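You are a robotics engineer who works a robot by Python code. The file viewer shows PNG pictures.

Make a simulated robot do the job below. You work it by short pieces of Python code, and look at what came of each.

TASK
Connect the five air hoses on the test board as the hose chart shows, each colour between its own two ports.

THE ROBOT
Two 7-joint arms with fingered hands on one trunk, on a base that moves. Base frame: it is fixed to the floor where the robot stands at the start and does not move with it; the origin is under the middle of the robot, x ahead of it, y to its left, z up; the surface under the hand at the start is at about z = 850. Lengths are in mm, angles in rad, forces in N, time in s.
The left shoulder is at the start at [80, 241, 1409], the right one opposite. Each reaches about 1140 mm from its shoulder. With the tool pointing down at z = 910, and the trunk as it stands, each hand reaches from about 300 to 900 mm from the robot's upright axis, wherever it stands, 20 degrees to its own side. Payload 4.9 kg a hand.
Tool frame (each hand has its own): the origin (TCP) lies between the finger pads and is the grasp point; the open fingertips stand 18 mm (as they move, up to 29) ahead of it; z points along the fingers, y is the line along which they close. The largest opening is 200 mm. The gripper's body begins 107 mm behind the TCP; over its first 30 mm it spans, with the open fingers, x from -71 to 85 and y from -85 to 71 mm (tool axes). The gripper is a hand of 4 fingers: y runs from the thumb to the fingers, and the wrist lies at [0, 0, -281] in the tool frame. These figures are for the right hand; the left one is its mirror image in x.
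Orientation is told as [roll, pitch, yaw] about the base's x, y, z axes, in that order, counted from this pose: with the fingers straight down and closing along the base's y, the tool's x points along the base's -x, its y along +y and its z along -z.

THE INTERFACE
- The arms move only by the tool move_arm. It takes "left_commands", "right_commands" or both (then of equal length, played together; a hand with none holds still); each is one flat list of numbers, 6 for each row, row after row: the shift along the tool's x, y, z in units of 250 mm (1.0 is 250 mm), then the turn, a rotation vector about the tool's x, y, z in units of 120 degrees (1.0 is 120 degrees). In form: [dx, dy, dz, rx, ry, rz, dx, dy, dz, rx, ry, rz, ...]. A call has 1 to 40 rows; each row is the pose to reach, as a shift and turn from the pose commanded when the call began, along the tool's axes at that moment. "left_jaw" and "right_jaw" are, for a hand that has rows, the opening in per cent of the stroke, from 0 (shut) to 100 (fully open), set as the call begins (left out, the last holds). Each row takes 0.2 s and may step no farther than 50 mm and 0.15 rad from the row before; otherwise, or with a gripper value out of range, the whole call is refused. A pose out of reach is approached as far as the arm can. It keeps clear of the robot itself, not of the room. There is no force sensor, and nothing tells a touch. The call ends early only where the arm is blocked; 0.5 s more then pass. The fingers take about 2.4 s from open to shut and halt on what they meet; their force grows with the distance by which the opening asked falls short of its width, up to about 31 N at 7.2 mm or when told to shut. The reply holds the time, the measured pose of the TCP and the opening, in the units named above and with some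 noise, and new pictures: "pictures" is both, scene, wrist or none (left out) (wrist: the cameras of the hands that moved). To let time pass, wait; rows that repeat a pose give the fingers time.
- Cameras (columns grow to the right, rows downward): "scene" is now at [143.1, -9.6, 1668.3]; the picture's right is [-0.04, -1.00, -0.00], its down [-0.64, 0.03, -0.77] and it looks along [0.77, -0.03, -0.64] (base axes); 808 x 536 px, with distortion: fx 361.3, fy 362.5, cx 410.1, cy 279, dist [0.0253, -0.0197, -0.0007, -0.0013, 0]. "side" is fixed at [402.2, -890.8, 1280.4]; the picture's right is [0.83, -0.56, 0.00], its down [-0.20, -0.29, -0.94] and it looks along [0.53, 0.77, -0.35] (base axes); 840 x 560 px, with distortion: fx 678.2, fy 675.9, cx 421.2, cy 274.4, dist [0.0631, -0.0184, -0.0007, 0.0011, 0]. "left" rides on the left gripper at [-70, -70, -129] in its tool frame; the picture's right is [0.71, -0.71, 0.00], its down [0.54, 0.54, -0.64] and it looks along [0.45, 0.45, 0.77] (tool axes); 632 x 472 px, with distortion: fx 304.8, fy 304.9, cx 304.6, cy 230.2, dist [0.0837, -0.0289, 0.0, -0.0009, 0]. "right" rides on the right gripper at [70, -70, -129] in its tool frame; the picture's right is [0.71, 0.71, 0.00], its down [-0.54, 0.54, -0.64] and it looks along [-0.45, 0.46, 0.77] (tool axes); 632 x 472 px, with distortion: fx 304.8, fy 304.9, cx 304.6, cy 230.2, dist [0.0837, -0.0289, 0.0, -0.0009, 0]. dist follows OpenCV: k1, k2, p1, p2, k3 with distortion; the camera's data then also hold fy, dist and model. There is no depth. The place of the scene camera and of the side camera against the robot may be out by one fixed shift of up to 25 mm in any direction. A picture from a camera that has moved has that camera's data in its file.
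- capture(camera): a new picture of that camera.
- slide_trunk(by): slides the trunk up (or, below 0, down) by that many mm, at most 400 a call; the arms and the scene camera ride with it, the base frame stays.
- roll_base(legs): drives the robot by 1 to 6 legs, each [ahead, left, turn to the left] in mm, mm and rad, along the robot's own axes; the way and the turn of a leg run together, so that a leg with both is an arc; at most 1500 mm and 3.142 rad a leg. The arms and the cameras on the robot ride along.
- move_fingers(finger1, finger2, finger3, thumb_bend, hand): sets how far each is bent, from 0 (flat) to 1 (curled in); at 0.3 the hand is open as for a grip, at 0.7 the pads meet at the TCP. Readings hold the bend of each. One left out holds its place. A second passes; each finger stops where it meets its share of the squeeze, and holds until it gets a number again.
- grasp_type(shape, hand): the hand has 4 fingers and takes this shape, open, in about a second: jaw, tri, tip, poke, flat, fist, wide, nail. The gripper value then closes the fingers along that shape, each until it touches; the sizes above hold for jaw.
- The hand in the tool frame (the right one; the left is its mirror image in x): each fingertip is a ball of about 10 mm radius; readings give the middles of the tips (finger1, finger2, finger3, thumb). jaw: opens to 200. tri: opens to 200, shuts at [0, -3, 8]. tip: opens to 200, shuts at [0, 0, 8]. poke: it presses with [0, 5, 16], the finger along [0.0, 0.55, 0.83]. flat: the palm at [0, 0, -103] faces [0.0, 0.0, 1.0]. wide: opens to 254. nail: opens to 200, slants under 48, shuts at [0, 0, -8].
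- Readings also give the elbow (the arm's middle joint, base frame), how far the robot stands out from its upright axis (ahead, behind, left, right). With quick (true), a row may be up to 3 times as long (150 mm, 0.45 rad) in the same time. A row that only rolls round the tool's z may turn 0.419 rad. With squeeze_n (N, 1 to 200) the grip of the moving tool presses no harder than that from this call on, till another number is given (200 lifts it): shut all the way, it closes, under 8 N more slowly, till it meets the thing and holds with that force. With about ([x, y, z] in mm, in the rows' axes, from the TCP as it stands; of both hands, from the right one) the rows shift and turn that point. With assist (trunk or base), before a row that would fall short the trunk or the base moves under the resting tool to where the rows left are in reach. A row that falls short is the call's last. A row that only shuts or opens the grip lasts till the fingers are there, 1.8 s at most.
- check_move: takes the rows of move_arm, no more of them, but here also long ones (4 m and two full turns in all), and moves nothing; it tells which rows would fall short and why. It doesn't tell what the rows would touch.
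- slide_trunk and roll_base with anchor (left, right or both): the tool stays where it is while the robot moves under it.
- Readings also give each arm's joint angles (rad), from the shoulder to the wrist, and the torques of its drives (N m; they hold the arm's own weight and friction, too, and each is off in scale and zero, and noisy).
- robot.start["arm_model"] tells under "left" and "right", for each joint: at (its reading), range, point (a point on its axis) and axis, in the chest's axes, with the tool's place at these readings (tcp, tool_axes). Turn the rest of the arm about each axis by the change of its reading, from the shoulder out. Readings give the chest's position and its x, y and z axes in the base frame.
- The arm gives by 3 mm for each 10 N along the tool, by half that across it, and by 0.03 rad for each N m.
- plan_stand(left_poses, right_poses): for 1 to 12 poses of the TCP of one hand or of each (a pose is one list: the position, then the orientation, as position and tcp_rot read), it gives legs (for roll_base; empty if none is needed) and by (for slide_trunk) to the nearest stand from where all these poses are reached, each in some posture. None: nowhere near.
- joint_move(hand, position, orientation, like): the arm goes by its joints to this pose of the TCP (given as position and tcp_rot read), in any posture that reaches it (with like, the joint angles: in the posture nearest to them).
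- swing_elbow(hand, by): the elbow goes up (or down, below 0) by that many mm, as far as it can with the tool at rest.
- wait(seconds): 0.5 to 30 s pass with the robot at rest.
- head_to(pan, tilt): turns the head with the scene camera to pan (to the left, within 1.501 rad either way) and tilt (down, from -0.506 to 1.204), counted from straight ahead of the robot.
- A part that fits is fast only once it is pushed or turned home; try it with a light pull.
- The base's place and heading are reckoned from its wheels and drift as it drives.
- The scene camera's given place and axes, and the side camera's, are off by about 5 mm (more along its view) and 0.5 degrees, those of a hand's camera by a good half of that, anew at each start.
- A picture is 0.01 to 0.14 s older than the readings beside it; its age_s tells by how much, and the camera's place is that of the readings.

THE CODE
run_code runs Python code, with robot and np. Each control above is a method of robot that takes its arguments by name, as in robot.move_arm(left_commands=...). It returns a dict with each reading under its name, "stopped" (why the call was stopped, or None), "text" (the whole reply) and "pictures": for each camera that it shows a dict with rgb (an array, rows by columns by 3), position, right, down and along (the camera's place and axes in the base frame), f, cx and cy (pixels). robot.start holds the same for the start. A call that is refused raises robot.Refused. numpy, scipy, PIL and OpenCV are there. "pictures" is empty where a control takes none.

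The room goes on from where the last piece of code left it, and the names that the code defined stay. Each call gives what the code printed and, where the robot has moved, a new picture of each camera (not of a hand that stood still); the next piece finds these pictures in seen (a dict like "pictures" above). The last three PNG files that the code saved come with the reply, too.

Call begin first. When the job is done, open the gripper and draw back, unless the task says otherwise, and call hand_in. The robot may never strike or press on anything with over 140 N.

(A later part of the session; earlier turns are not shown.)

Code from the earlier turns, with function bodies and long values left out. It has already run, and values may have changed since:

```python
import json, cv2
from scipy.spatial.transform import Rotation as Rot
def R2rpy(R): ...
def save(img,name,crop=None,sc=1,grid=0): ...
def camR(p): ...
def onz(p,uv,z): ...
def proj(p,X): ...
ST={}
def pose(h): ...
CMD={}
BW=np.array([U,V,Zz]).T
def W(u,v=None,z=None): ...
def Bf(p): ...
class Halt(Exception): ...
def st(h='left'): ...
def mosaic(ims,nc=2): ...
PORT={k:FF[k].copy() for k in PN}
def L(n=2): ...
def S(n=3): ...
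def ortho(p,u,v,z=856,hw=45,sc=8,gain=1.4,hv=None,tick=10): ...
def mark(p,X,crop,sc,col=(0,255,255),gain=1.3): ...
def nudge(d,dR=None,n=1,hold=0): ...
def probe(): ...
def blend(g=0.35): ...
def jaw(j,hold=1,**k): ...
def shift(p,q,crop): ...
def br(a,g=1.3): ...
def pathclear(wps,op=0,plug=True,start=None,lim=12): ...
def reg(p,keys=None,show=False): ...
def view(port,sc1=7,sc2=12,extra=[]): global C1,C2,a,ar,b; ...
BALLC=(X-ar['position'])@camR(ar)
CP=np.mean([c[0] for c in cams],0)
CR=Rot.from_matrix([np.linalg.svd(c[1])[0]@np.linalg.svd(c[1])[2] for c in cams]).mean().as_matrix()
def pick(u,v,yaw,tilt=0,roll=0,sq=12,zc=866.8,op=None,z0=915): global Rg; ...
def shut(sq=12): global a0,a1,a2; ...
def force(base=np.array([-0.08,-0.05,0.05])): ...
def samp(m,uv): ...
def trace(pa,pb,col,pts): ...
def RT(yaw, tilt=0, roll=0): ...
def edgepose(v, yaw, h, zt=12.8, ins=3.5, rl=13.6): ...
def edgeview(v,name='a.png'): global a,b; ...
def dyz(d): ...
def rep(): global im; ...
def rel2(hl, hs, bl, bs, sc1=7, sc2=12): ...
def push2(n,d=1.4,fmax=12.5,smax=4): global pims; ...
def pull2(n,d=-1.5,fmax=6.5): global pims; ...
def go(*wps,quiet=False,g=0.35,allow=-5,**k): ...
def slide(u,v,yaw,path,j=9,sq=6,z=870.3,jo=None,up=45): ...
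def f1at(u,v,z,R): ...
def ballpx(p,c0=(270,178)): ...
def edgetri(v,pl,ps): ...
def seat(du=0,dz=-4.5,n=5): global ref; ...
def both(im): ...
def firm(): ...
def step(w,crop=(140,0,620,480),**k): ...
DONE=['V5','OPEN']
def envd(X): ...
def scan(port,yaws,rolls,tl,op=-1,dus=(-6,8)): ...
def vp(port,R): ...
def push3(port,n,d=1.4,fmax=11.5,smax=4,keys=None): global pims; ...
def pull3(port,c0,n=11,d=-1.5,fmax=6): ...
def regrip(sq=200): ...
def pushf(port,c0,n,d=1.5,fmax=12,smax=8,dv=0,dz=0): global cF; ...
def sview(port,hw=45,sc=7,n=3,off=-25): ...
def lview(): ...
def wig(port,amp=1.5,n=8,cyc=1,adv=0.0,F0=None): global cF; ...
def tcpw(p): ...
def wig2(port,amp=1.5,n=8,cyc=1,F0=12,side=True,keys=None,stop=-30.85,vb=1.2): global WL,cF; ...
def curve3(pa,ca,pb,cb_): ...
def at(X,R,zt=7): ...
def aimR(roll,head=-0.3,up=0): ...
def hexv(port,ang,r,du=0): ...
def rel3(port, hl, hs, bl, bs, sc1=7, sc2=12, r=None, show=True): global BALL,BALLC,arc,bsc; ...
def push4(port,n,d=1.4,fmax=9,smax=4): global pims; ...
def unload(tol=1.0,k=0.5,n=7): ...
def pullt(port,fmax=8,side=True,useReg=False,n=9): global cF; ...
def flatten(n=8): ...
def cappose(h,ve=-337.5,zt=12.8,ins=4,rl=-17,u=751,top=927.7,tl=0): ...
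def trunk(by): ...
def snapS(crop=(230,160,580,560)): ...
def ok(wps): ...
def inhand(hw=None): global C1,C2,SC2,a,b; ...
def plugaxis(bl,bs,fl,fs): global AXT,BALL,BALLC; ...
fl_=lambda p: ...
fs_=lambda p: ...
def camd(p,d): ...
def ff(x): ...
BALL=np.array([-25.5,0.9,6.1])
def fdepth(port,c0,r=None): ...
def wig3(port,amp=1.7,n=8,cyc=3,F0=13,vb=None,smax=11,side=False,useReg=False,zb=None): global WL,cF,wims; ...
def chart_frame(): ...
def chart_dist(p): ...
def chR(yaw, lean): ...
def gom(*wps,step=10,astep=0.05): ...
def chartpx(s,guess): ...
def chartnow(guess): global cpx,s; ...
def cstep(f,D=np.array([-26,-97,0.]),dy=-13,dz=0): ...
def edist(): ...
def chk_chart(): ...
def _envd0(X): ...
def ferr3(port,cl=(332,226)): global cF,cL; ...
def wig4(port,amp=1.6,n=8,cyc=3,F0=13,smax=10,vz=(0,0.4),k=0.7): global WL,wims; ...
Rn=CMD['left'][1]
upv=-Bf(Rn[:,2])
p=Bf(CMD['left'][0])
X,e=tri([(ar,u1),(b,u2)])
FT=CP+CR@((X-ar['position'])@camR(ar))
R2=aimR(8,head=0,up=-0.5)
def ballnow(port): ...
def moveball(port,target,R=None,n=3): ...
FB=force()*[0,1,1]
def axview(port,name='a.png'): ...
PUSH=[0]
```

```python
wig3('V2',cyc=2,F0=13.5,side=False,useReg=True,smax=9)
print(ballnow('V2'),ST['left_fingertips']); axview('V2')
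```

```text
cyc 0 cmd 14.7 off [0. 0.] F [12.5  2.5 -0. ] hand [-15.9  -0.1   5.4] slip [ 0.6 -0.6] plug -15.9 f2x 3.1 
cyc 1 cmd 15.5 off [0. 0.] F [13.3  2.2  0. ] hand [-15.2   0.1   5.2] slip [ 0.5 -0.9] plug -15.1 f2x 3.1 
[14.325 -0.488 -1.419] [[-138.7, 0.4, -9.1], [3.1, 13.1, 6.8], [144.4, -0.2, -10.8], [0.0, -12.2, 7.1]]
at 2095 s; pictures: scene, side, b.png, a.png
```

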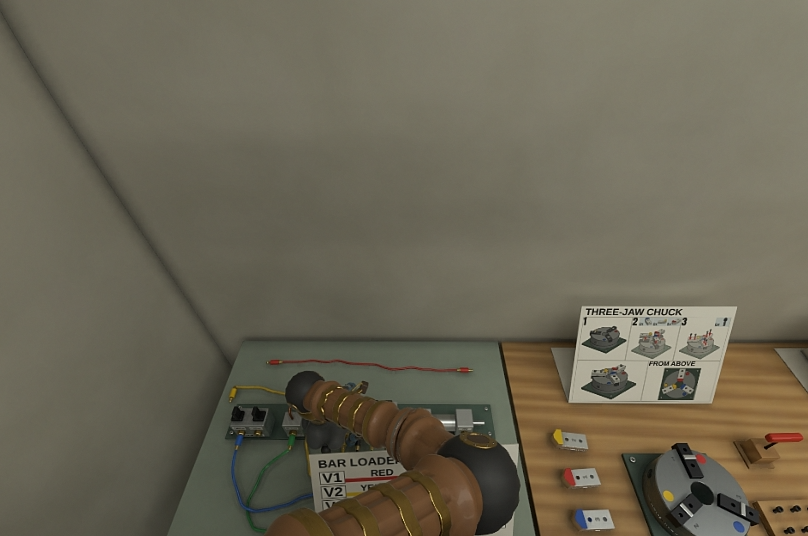

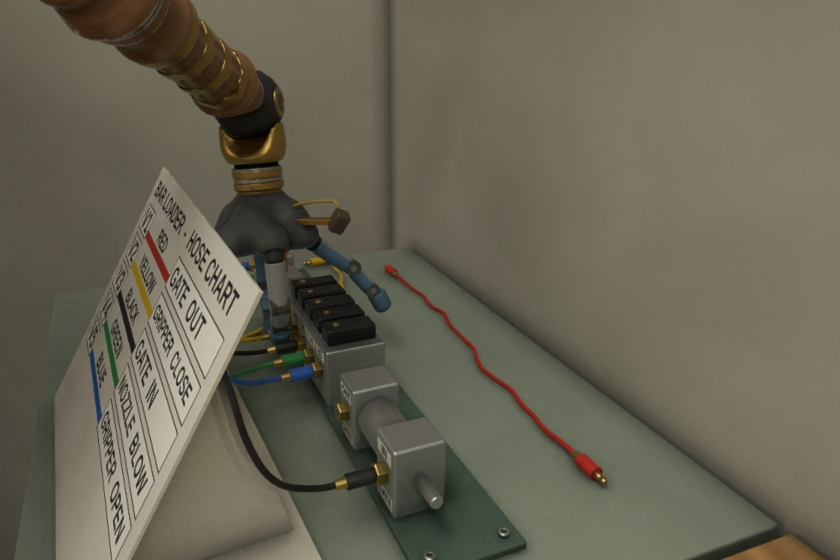

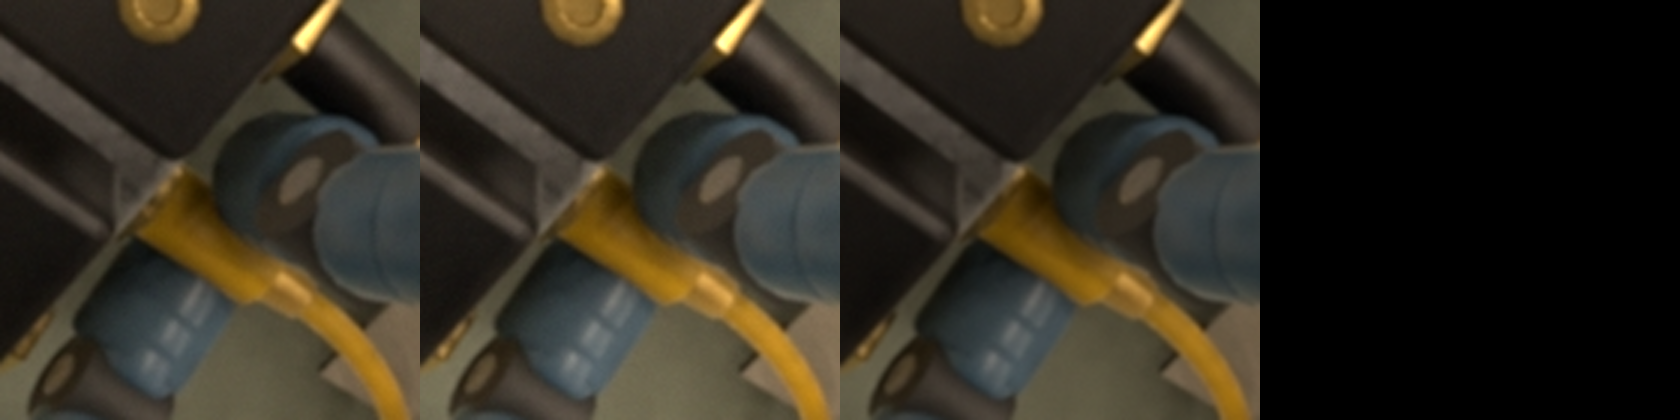

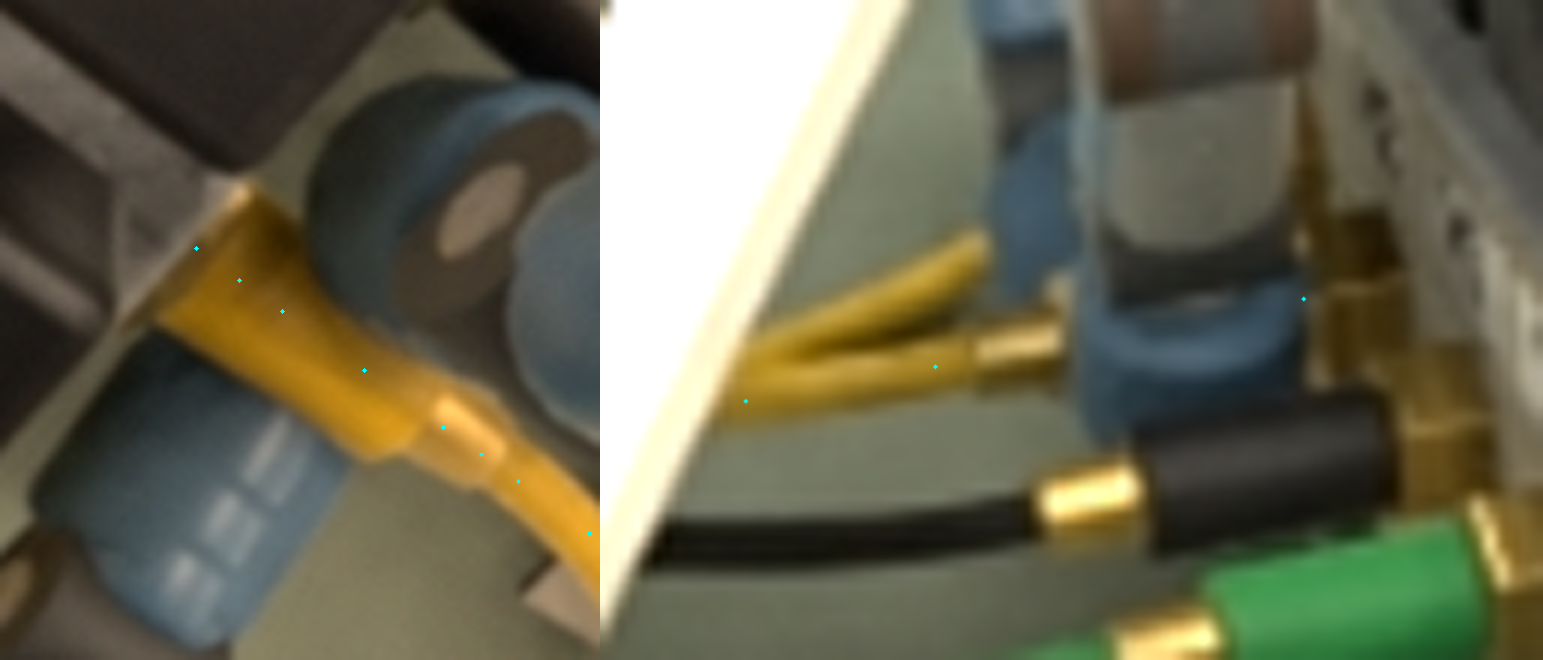

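```python
def pull4(port,fmax=7.5,n=8):
    s0=S(4); c=proj(s0,PORT[port]+W(-36,0,0)).round().astype(int); crop=(c[0]-6,c[1]-5,c[0]+7,c[1]+5); k=(PORT[port]-s0['position'])@s0['along']/678/0.92
    def d_(): return (shift(s0,S(4),crop)*k).round(1)
    unload(n=10); print('unl',d_())
    for i in range(n):
        f=force()-FB; d=np.array([-1.4,np.clip(-f[1]*0.3,-0.6,0.6),0]); nudge(d,hold=1); PUSH[0]+=d[0]; f=force()
        print('cmd %.1f'%PUSH[0],'F',f,'ferrule moved',d_())
        if -f[0]>fmax: break
    axview(port,'b.png'); unload(); print('unl',d_())
pull4('V2'); axview('V2')
```

```text
unloaded [-0.2 -1.7  0.2] [np.float64(7.9099999999999975)]
unl [ 0.5 -0.9]
cmd 6.5 F [-1.9 -1.8  0.2] ferrule moved [ 0.3 -0.9]
cmd 5.1 F [-4.1 -1.6  0.1] ferrule moved [ 0.3 -0.9]
cmd 3.7 F [-6.8 -1.9  0. ] ferrule moved [ 0.2 -1.3]
cmd 2.3 F [-9.5 -2.8  0. ] ferrule moved [nan nan]
unloaded [ 0.8 -1.3  0.2] [np.float64(6.959999999999998)]
unl [ 0.7 -1.4]
at 2103 s; pictures: scene, side, b.png, a.png
```

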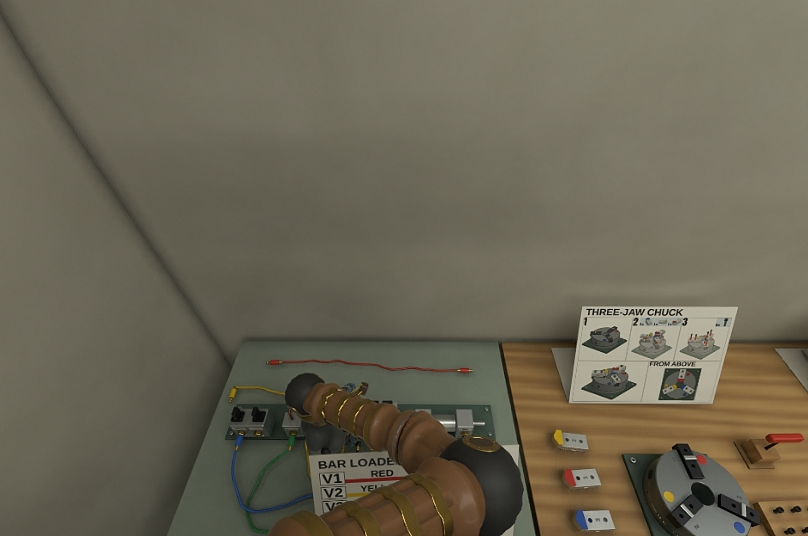

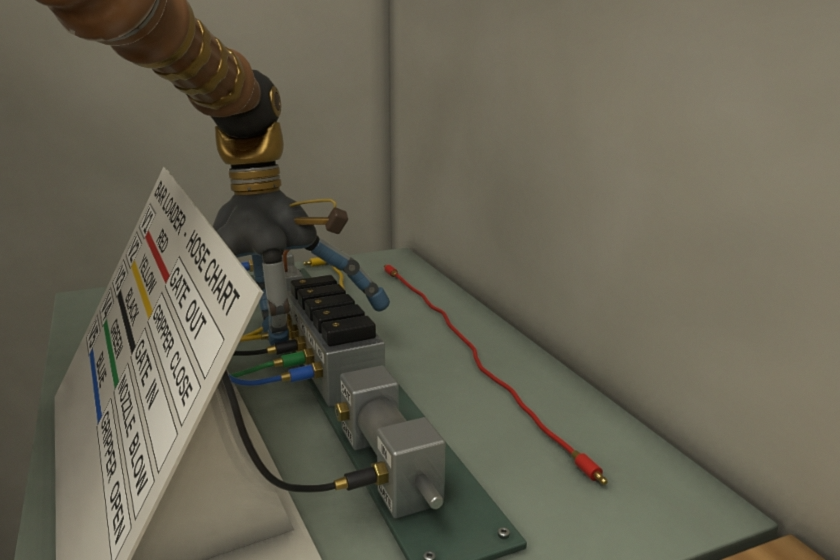

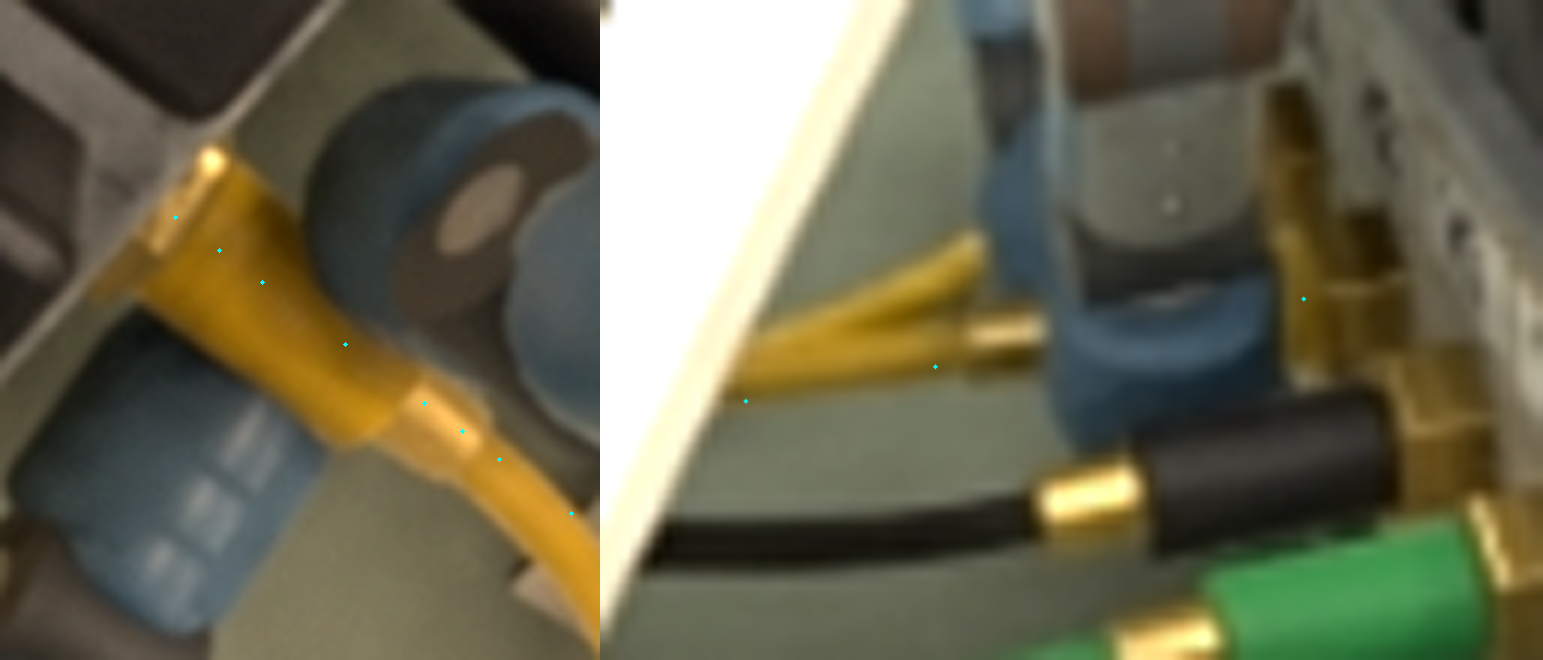

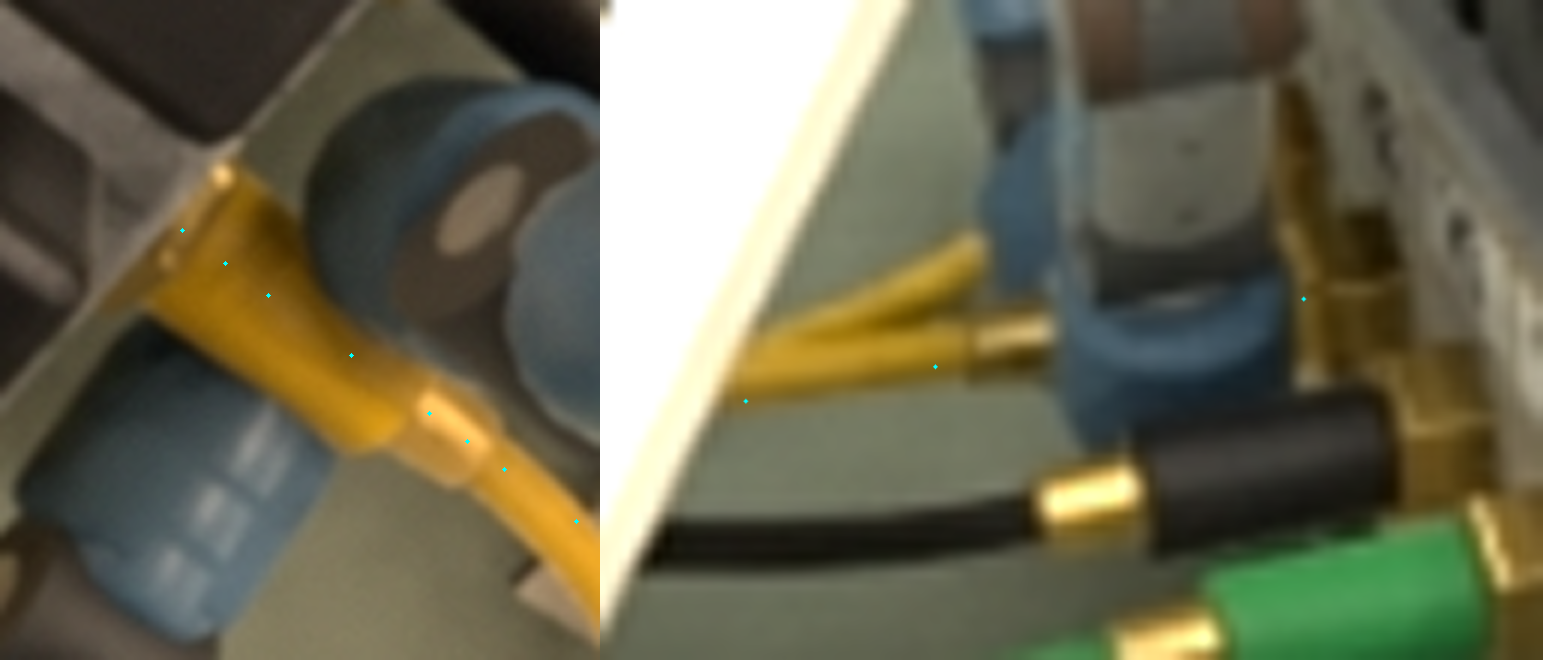

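```python
def release(port,j=9.5):
    global Rn,p,upv
    jaw(j,6); blend(0.7); Rn=CMD['left'][1]; upv=-Bf(Rn[:,2])
    for d in (4,4,6):
        nudge(upv*d+[-1,0,0],n=2,hold=1); f=force(); print(f,ST['left_fingertips'][1::2])
        if np.linalg.norm(f)>6: raise Halt('force')
    jaw(13,4); blend(0.7); p=Bf(CMD['left'][0])
release('V2')
wps=[(p+[-1,1,14],Rn),(p+[1,2,34],Rn),(p+[14,2,56],Rn),(p+[36,2,78],Rn),(p+[70,2,95],Rn)]
if pathclear(wps,op=9,plug=False,lim=8)>0:
    go(*wps,step=12); DONE.append('V2'); chk_chart()
    go(((800,80,1080),20),((830,170,1100),60),step=25)
    save(L(2),'a.png',sc=2,grid=50); save(sview('V3',hw=60,sc=9,n=5),'b.png')
```

```text
w 19.9 [0.09, 0.68, 0.0, 0.66] [[-139.0, -0.5, -10.3], [2.7, 16.2, 7.2], [140.0, 0.1, -7.8], [-0.2, -17.3, 7.5]]
[-0.2 -1.1  0.1] [[2.7, 16.2, 7.2], [-0.2, -17.3, 7.5]]
[-0.2 -1.6  0.2] [[1.2, 20.2, 8.6], [-0.1, -19.2, 7.8]]
[-0.2 -0.6  0.1] [[0.0, 19.4, 8.0], [-0.1, -19.2, 7.8]]
w 25.4 [0.0, 0.65, 0.0, 0.65] [[-146.6, 0.4, -12.8], [0.4, 23.1, 7.7], [145.6, -0.7, -12.7], [0.5, -21.8, 7.6]]
[697.3   4.2 930.9] {}
[699.3   5.2 950.9] {}
[712.3   5.2 972.9] {}
[734.3   5.2 994.9] {}
[ 768.3    5.2 1011.9] {}
uvz [ 767.8    5.8 1011.8] rpy [-7.9 -2.2 -3. ] q [-1.06  1.13  2.05  1.86 -0.88 -1.39  0.5 ] elb [ 515. -260. 1430.] {'fore': 173, 'upper': 258, 'wrist': 126, 'palm': 89, 'cam': 199} t 2114.1
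chart [[163.39999389648438, 166.0], [259.0, 291.0]] [ 597.   35. 1116.] [ 619. -388. 1116.]
uvz [ 829.2  170.6 1100.8] rpy [-0.1  0.3 59.7] q [-0.7   1.3   1.91  1.78 -1.22 -1.32  1.44] elb [ 640. -180. 1498.] {'fore': 293, 'upper': 317, 'wrist': 260, 'palm': 214, 'cam': 352} t 2117.4
at 2117 s; pictures: scene, left, side, a.png, b.png
```

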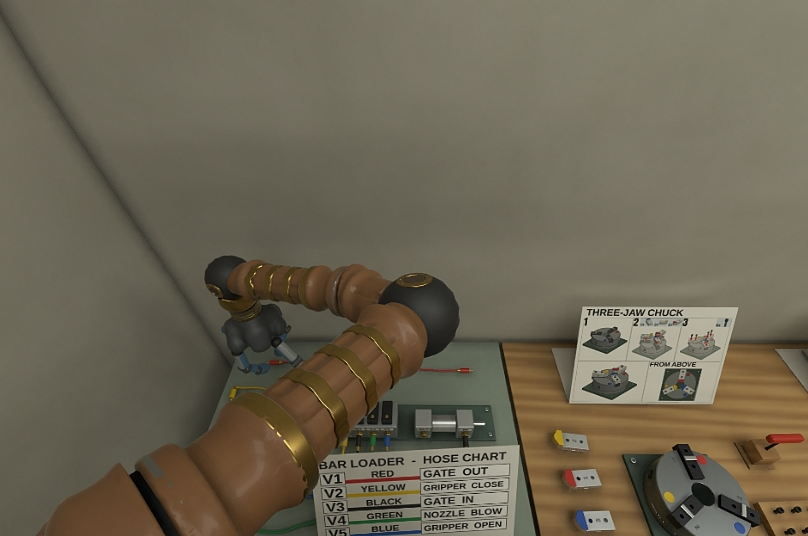

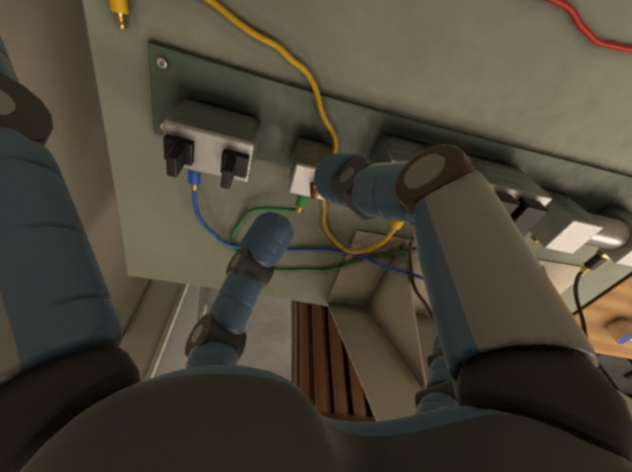

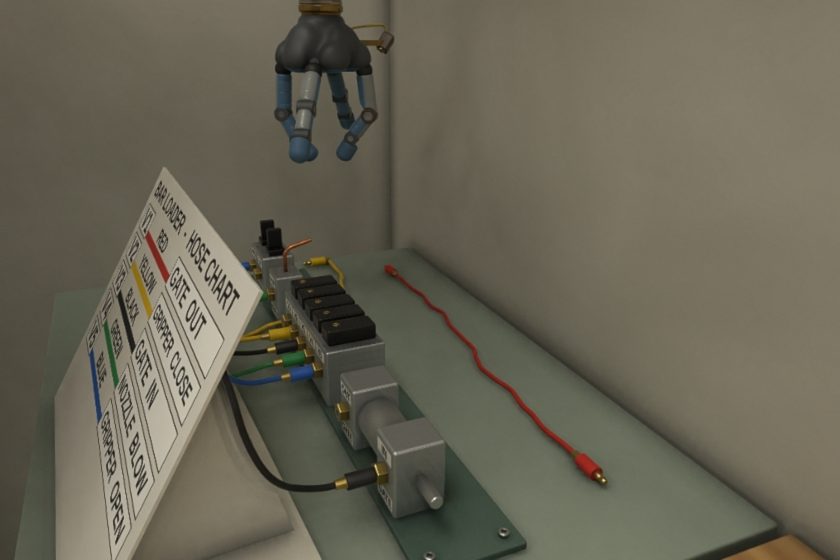

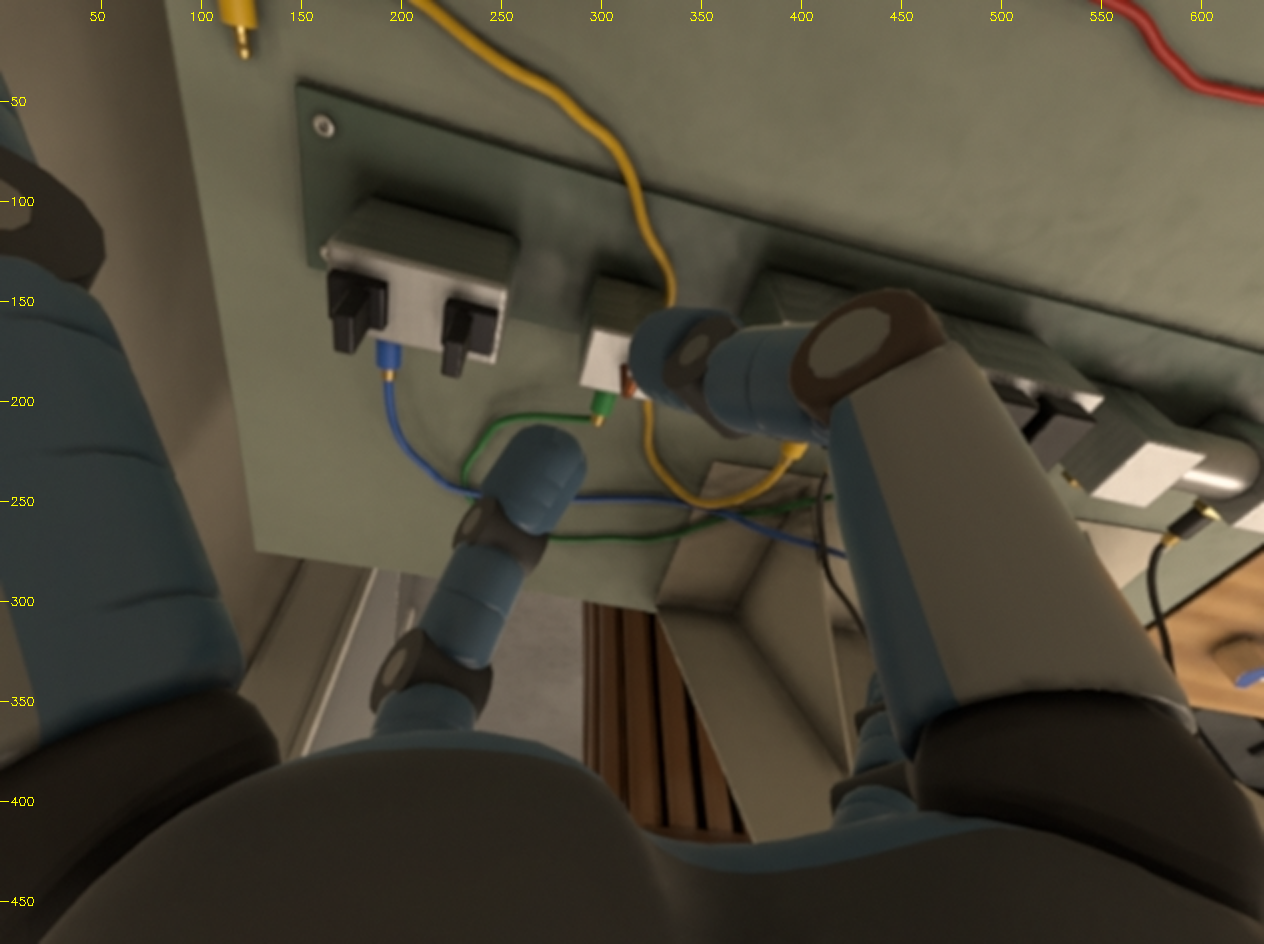

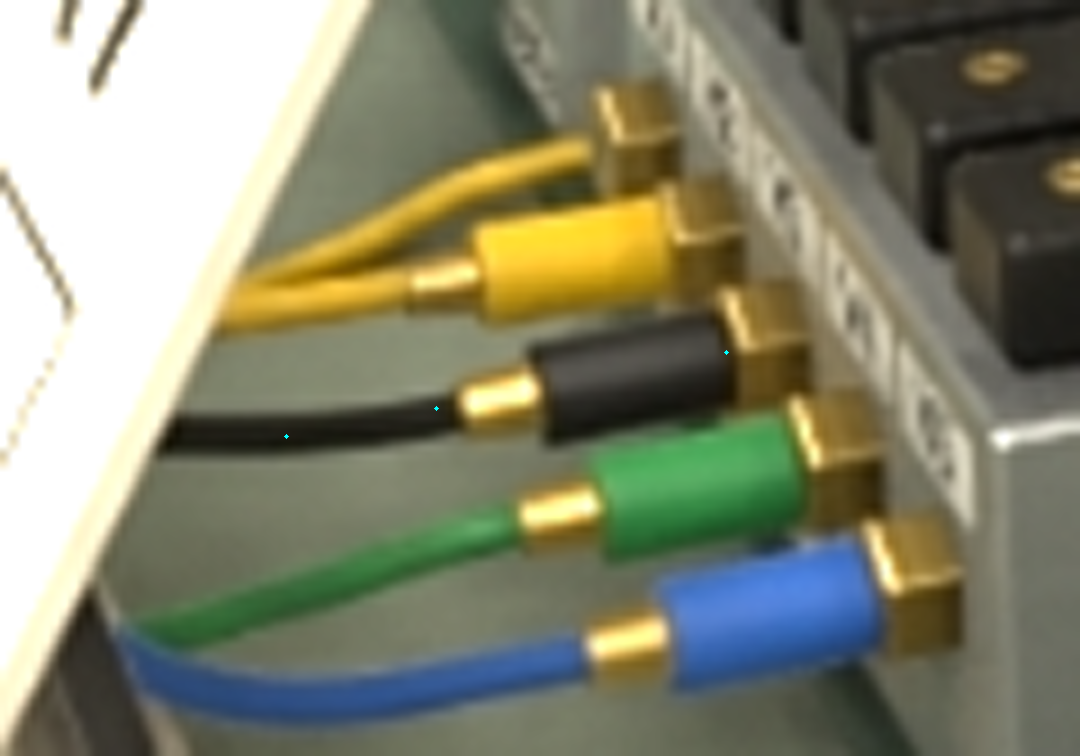

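```python
print(Bf(onz(L(1),(122,28),857)).round())
wps=[((860,260,1060),70),((865,310,1000),70)]
pathclear(wps,op=8,plug=False,lim=25)
go(*wps,step=25)
im=L(3); save(ortho(im,860,320,857,hw=70,hv=80,sc=6),'a.png')
for y in (135,150,165): ok([((850,345,960),100),((850,355,900),y)])
```

```text
[830. 356. 857.]
[ 860  260 1060] {}
[ 865  310 1000] {'f1-wallL': 23.4}
uvz [ 864.7  309.3 1000.6] rpy [ 0.  -0.2 69.9] q [-0.34  1.15  1.88  1.38 -1.19 -1.21  1.61] elb [ 680.  -27. 1441.] {'fore': 258, 'upper': 267, 'wrist': 339, 'palm': 306, 'cam': 447} t 2120.2
[[850, 345, 960], [850, 355, 900]] every row is in reach
[[850, 345, 960], [850, 355, 900]] every row is in reach
[[850, 345, 960], [850, 355, 900]] left hand would fall short: row 6 (row 6: joint 7 at its end (1 is at the shoulder); short by 12.0 mm and 0.209 rad; another posture of the arm reaches the last pose; wit
at 2120 s; pictures: scene, left, side, a.png
```

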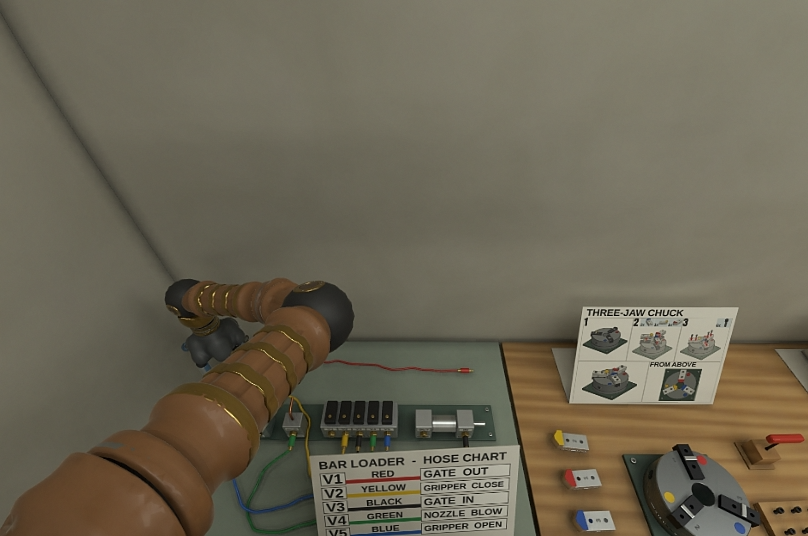

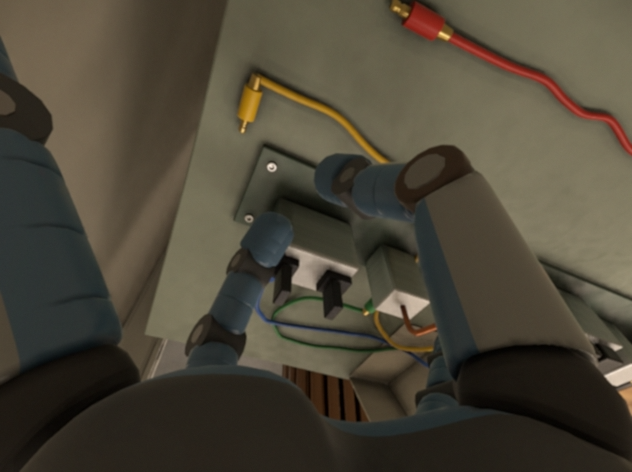

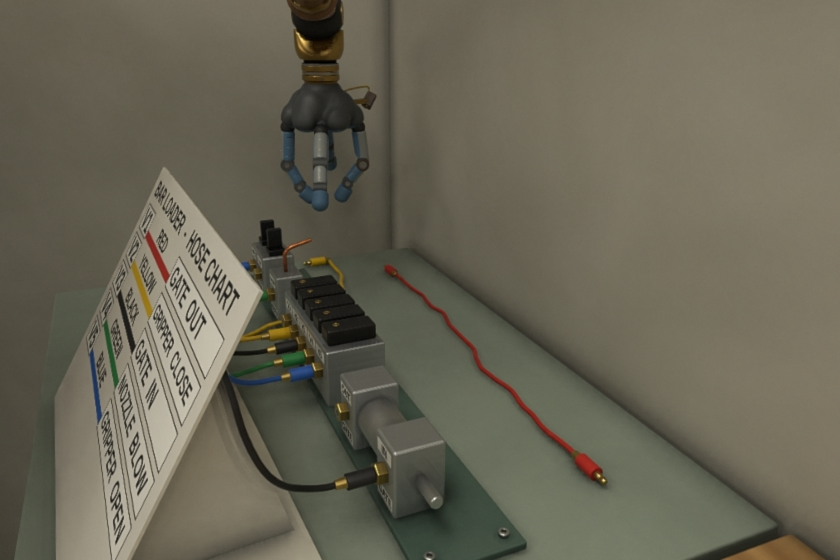

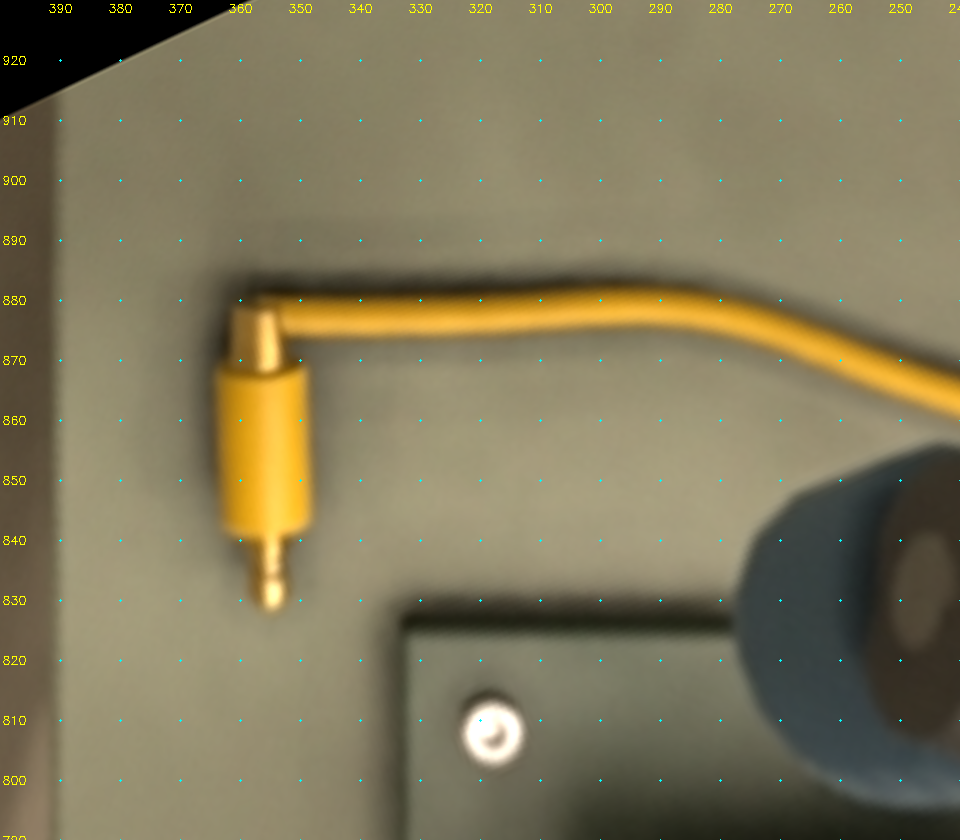

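```python
w1=[((860,320,1000),3),((855,356,940),3),((855,356,870),3)]
w2=[((860,345,940),3),((885,295,1000),-30),((885,290,1000),-90),((885,300,1000),-140),((875,345,1000),-175),((872,347,872),-175)]
ok(w1+w2); pathclear(w1+w2,op=5,plug=False,lim=25)
```

```text
[[860, 320, 1000], [855, 356, 940], [855, 356, 870], [860, 345, 940], [885, 295, 1000], [885, 290, 1000], [885, 300, 1000], [875, 345, 1000], [872, 347, 872]] left hand would fall short: row 18, 19, 20, 21, 22, 23, 24, 25 (row 18: joint 7 at its end (1 is at the shoulder); short by 1.0 mm and 1.501 rad; another posture of the a
[ 860  320 1000] {}
[855 356 940] {}
[855 356 870] {'pinch-table': 3.0, 'f1-table': 19.0, 'f3-table': 19.0, 'f3-plate': 20.9, 'pinch-plate': 24.1}
[860 345 940] {'pinch-table': 7.7, 'f1-table': 23.7, 'f3-table': 23.7, 'f3-plate': 23.8}
[ 885  295 1000] {}
[ 885  290 1000] {}
[ 885  300 1000] {}
[ 875  345 1000] {'f3-wallB': 22.5}
[872 347 872] {'pinch-table': 5.0, 'f1-plate': 13.5, 'f1-table': 21.0, 'f3-table': 21.0, 'f3-wallB': 22.7}
at 2120 s; pictures: scene, side
```

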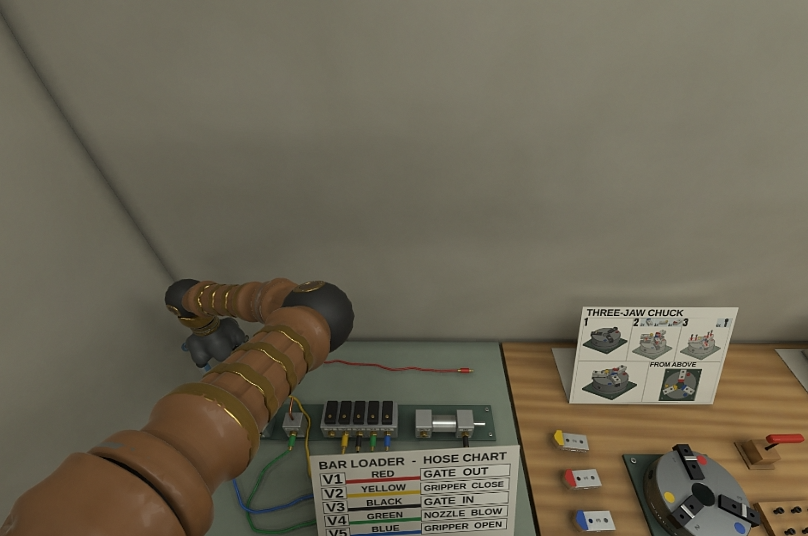

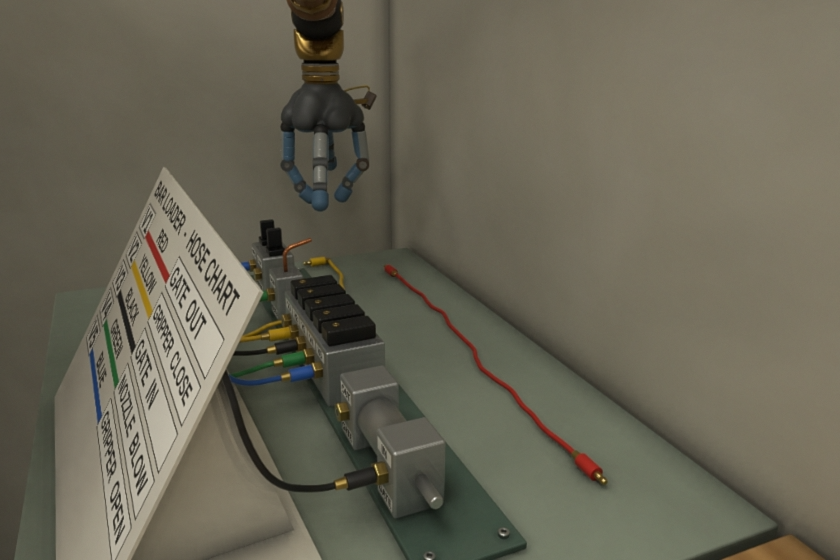

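```python
jaw(10,1)
go(*w1[:2],step=25); jaw(10,2)
ok(w2)
im=L(3); save(ortho(im,858,350,857,hw=40),'a.png')
```

```text
w 19.8 [0.0, 0.72, 0.0, 0.66] [[-141.0, 0.0, -8.7], [-0.6, 6.8, 2.2], [139.4, 0.5, -7.2], [0.1, -12.3, 4.2]]
uvz [854.9 353.8 939.8] rpy [-0.1  0.   3.1] q [-0.22  0.98  1.74  1.2  -1.05 -1.23  0.5 ] elb [ 655.   27. 1378.] {'fore': 204, 'upper': 200, 'wrist': 367, 'palm': 340, 'cam': 392} t 2124.9
w 19.3 [0.0, 0.66, 0.0, 0.66] [[-146.1, -0.5, -13.4], [-0.9, 18.0, 7.9], [146.2, -0.1, -13.5], [0.0, -20.1, 8.2]]
[[860, 345, 940], [885, 295, 1000], [885, 290, 1000], [885, 300, 1000], [875, 345, 1000], [872, 347, 872]] every row is in reach
at 2126 s; pictures: scene, left, side, a.png
```

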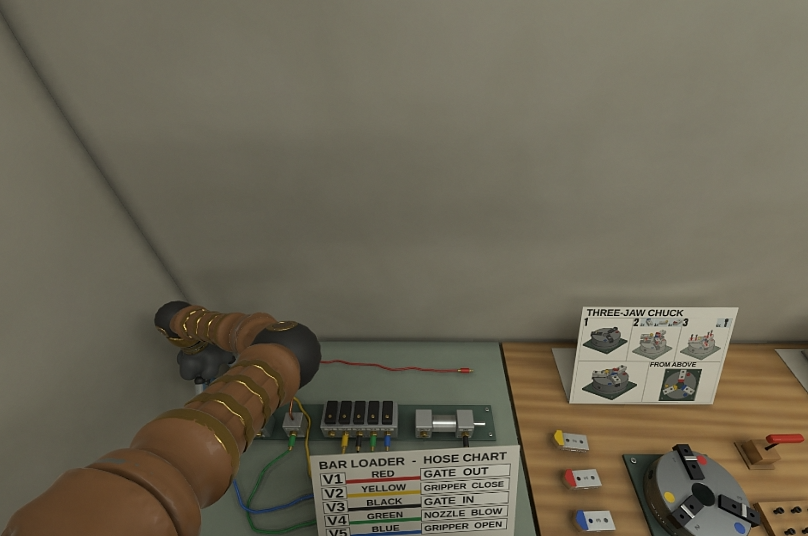

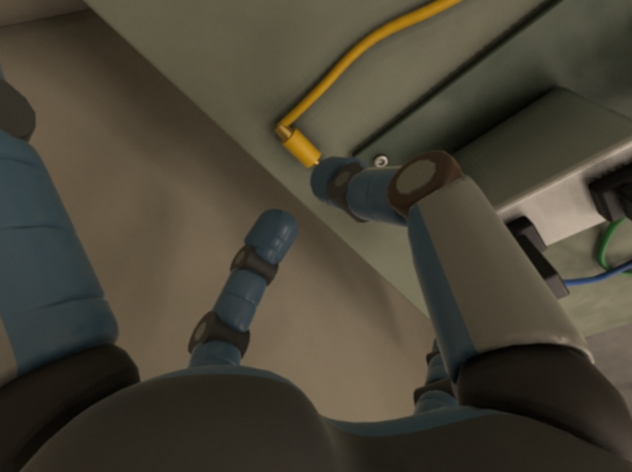

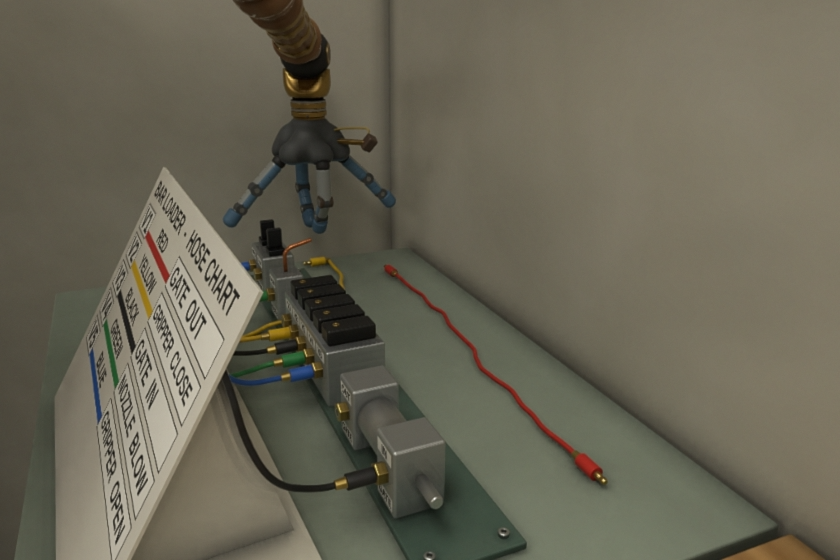

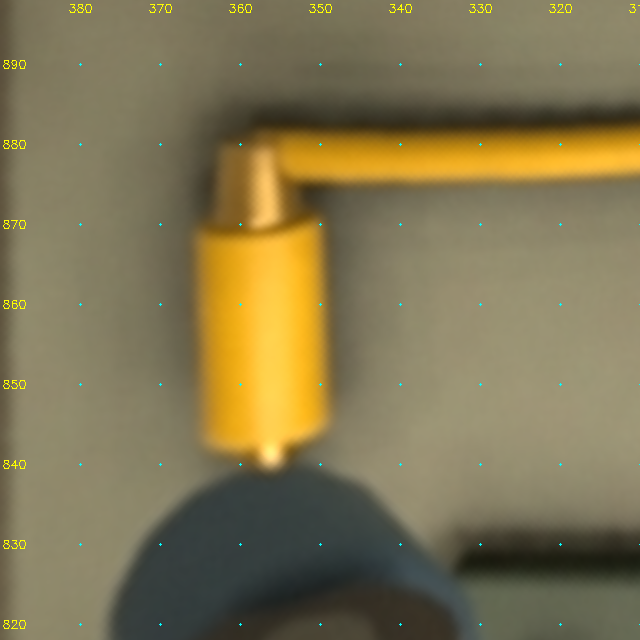

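```python
pick(856.3,357.2,2)
shut(); st()
```

```text
uvz [857.3 357.9 870. ] rpy [ 0.1 -0.2  1.7] q [-0.11  0.91  1.73  0.96 -1.05 -1.1   0.57] elb [ 638.   69. 1357.] {'fore': 179, 'upper': 175, 'wrist': 368, 'palm': 357, 'cam': 406} t 2129.9
[[-146.1, -0.5, -13.4], [-0.9, 18.0, 7.9], [146.2, -0.1, -13.5], [0.0, -18.3, 7.4]]
w 11.9 [0.24, 0.69, 0.23, 0.67] [[-118.3, 0.1, 4.6], [-0.6, 13.2, 7.4], [120.7, 0.4, 5.7], [-0.4, -14.3, 6.6]]
[[-116.0, 0.0, 7.1], [-0.6, 13.2, 7.4], [115.7, -0.3, 5.9], [-0.4, -14.3, 6.6]] [0.26, 0.69, 0.26, 0.67]
uvz [856.2 357.8 896.1] rpy [-0.   0.1  2.1] q [-0.16  0.93  1.73  1.06 -1.04 -1.16  0.54] elb [ 646.   56. 1366.] {'fore': 186, 'upper': 182, 'wrist': 371, 'palm': 351, 'cam': 401} t 2133.8
at 2134 s; pictures: scene, left, side, a.png
```

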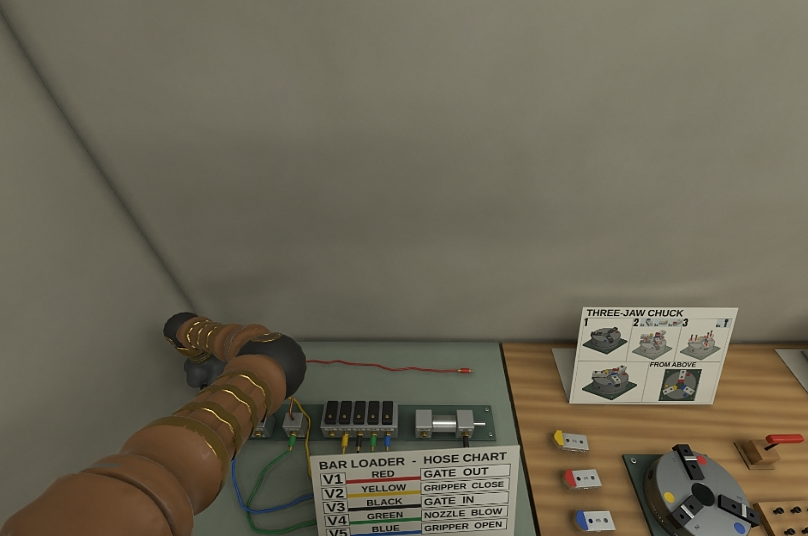

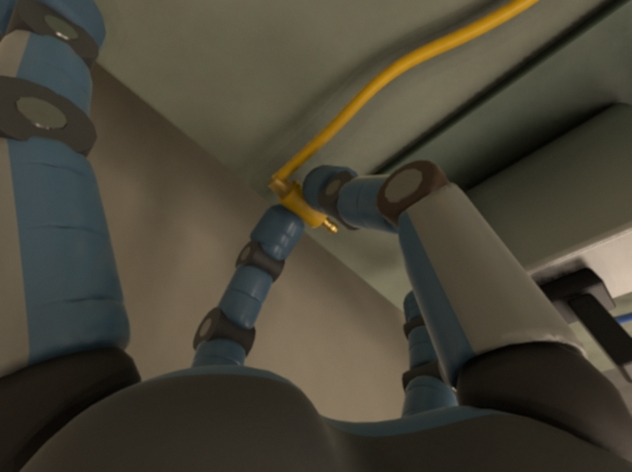

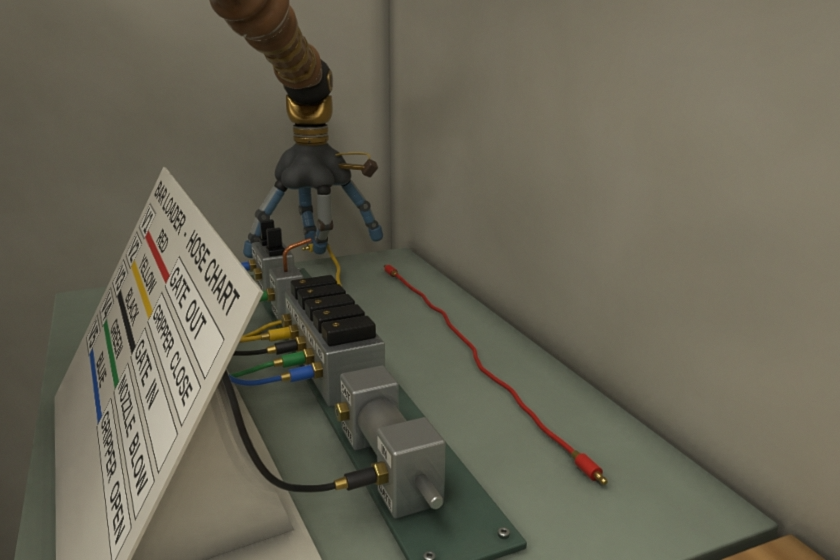

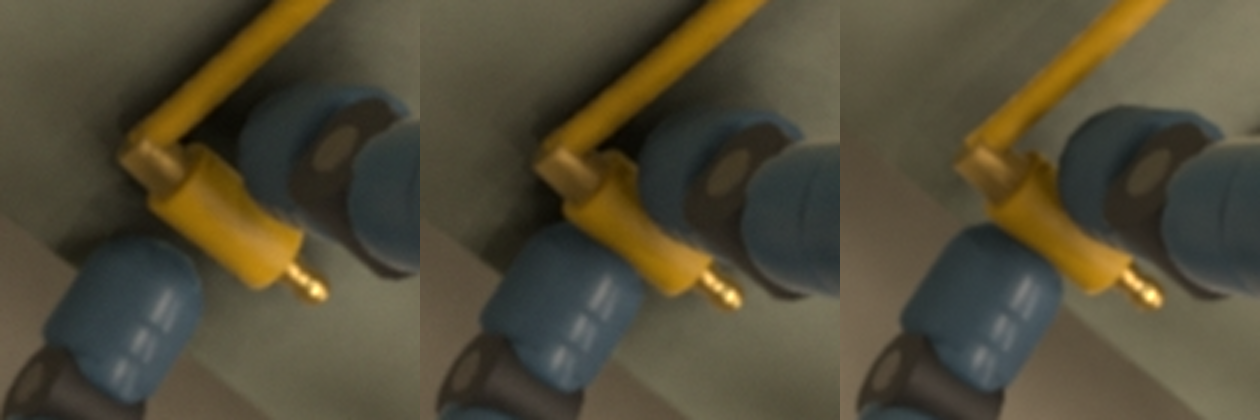

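```python
flatten()
sims=[]
for w in w2[:5]:
    go(w,step=14,astep=0.1,quiet=True); l=L(1); sims.append(br(l['rgb'][100:330,170:440],1.3)); print(force(),ST['left_joint angles'][6])
save(mosaic(sims,5),'a.png'); st()
```

```text
[0.0, 0.69, 0.0, 0.67] [[-140.2, 0.2, -9.7], [-0.6, 13.2, 7.4], [139.9, -0.8, -10.4], [-0.4, -14.3, 6.6]]
[-0.1 -0.4  0. ] 0.513
[ 0.1 -0.2  0. ] 0.003
[0. 0. 0.] -0.962
[-0.5  0.6 -0. ] -1.758
[-0.4 -0.1 -0. ] -2.372
uvz [ 875.2  345.5 1000.3] rpy [  -0.1   -0.1 -174.9] q [-0.22  0.71  1.19  1.29 -0.65 -1.59 -2.37] elb [ 592.   44. 1308.] {'fore': 138, 'upper': 123, 'wrist': 373, 'palm': 340, 'cam': 397} t 2148.3
at 2148 s; pictures: scene, left, side, a.png
```

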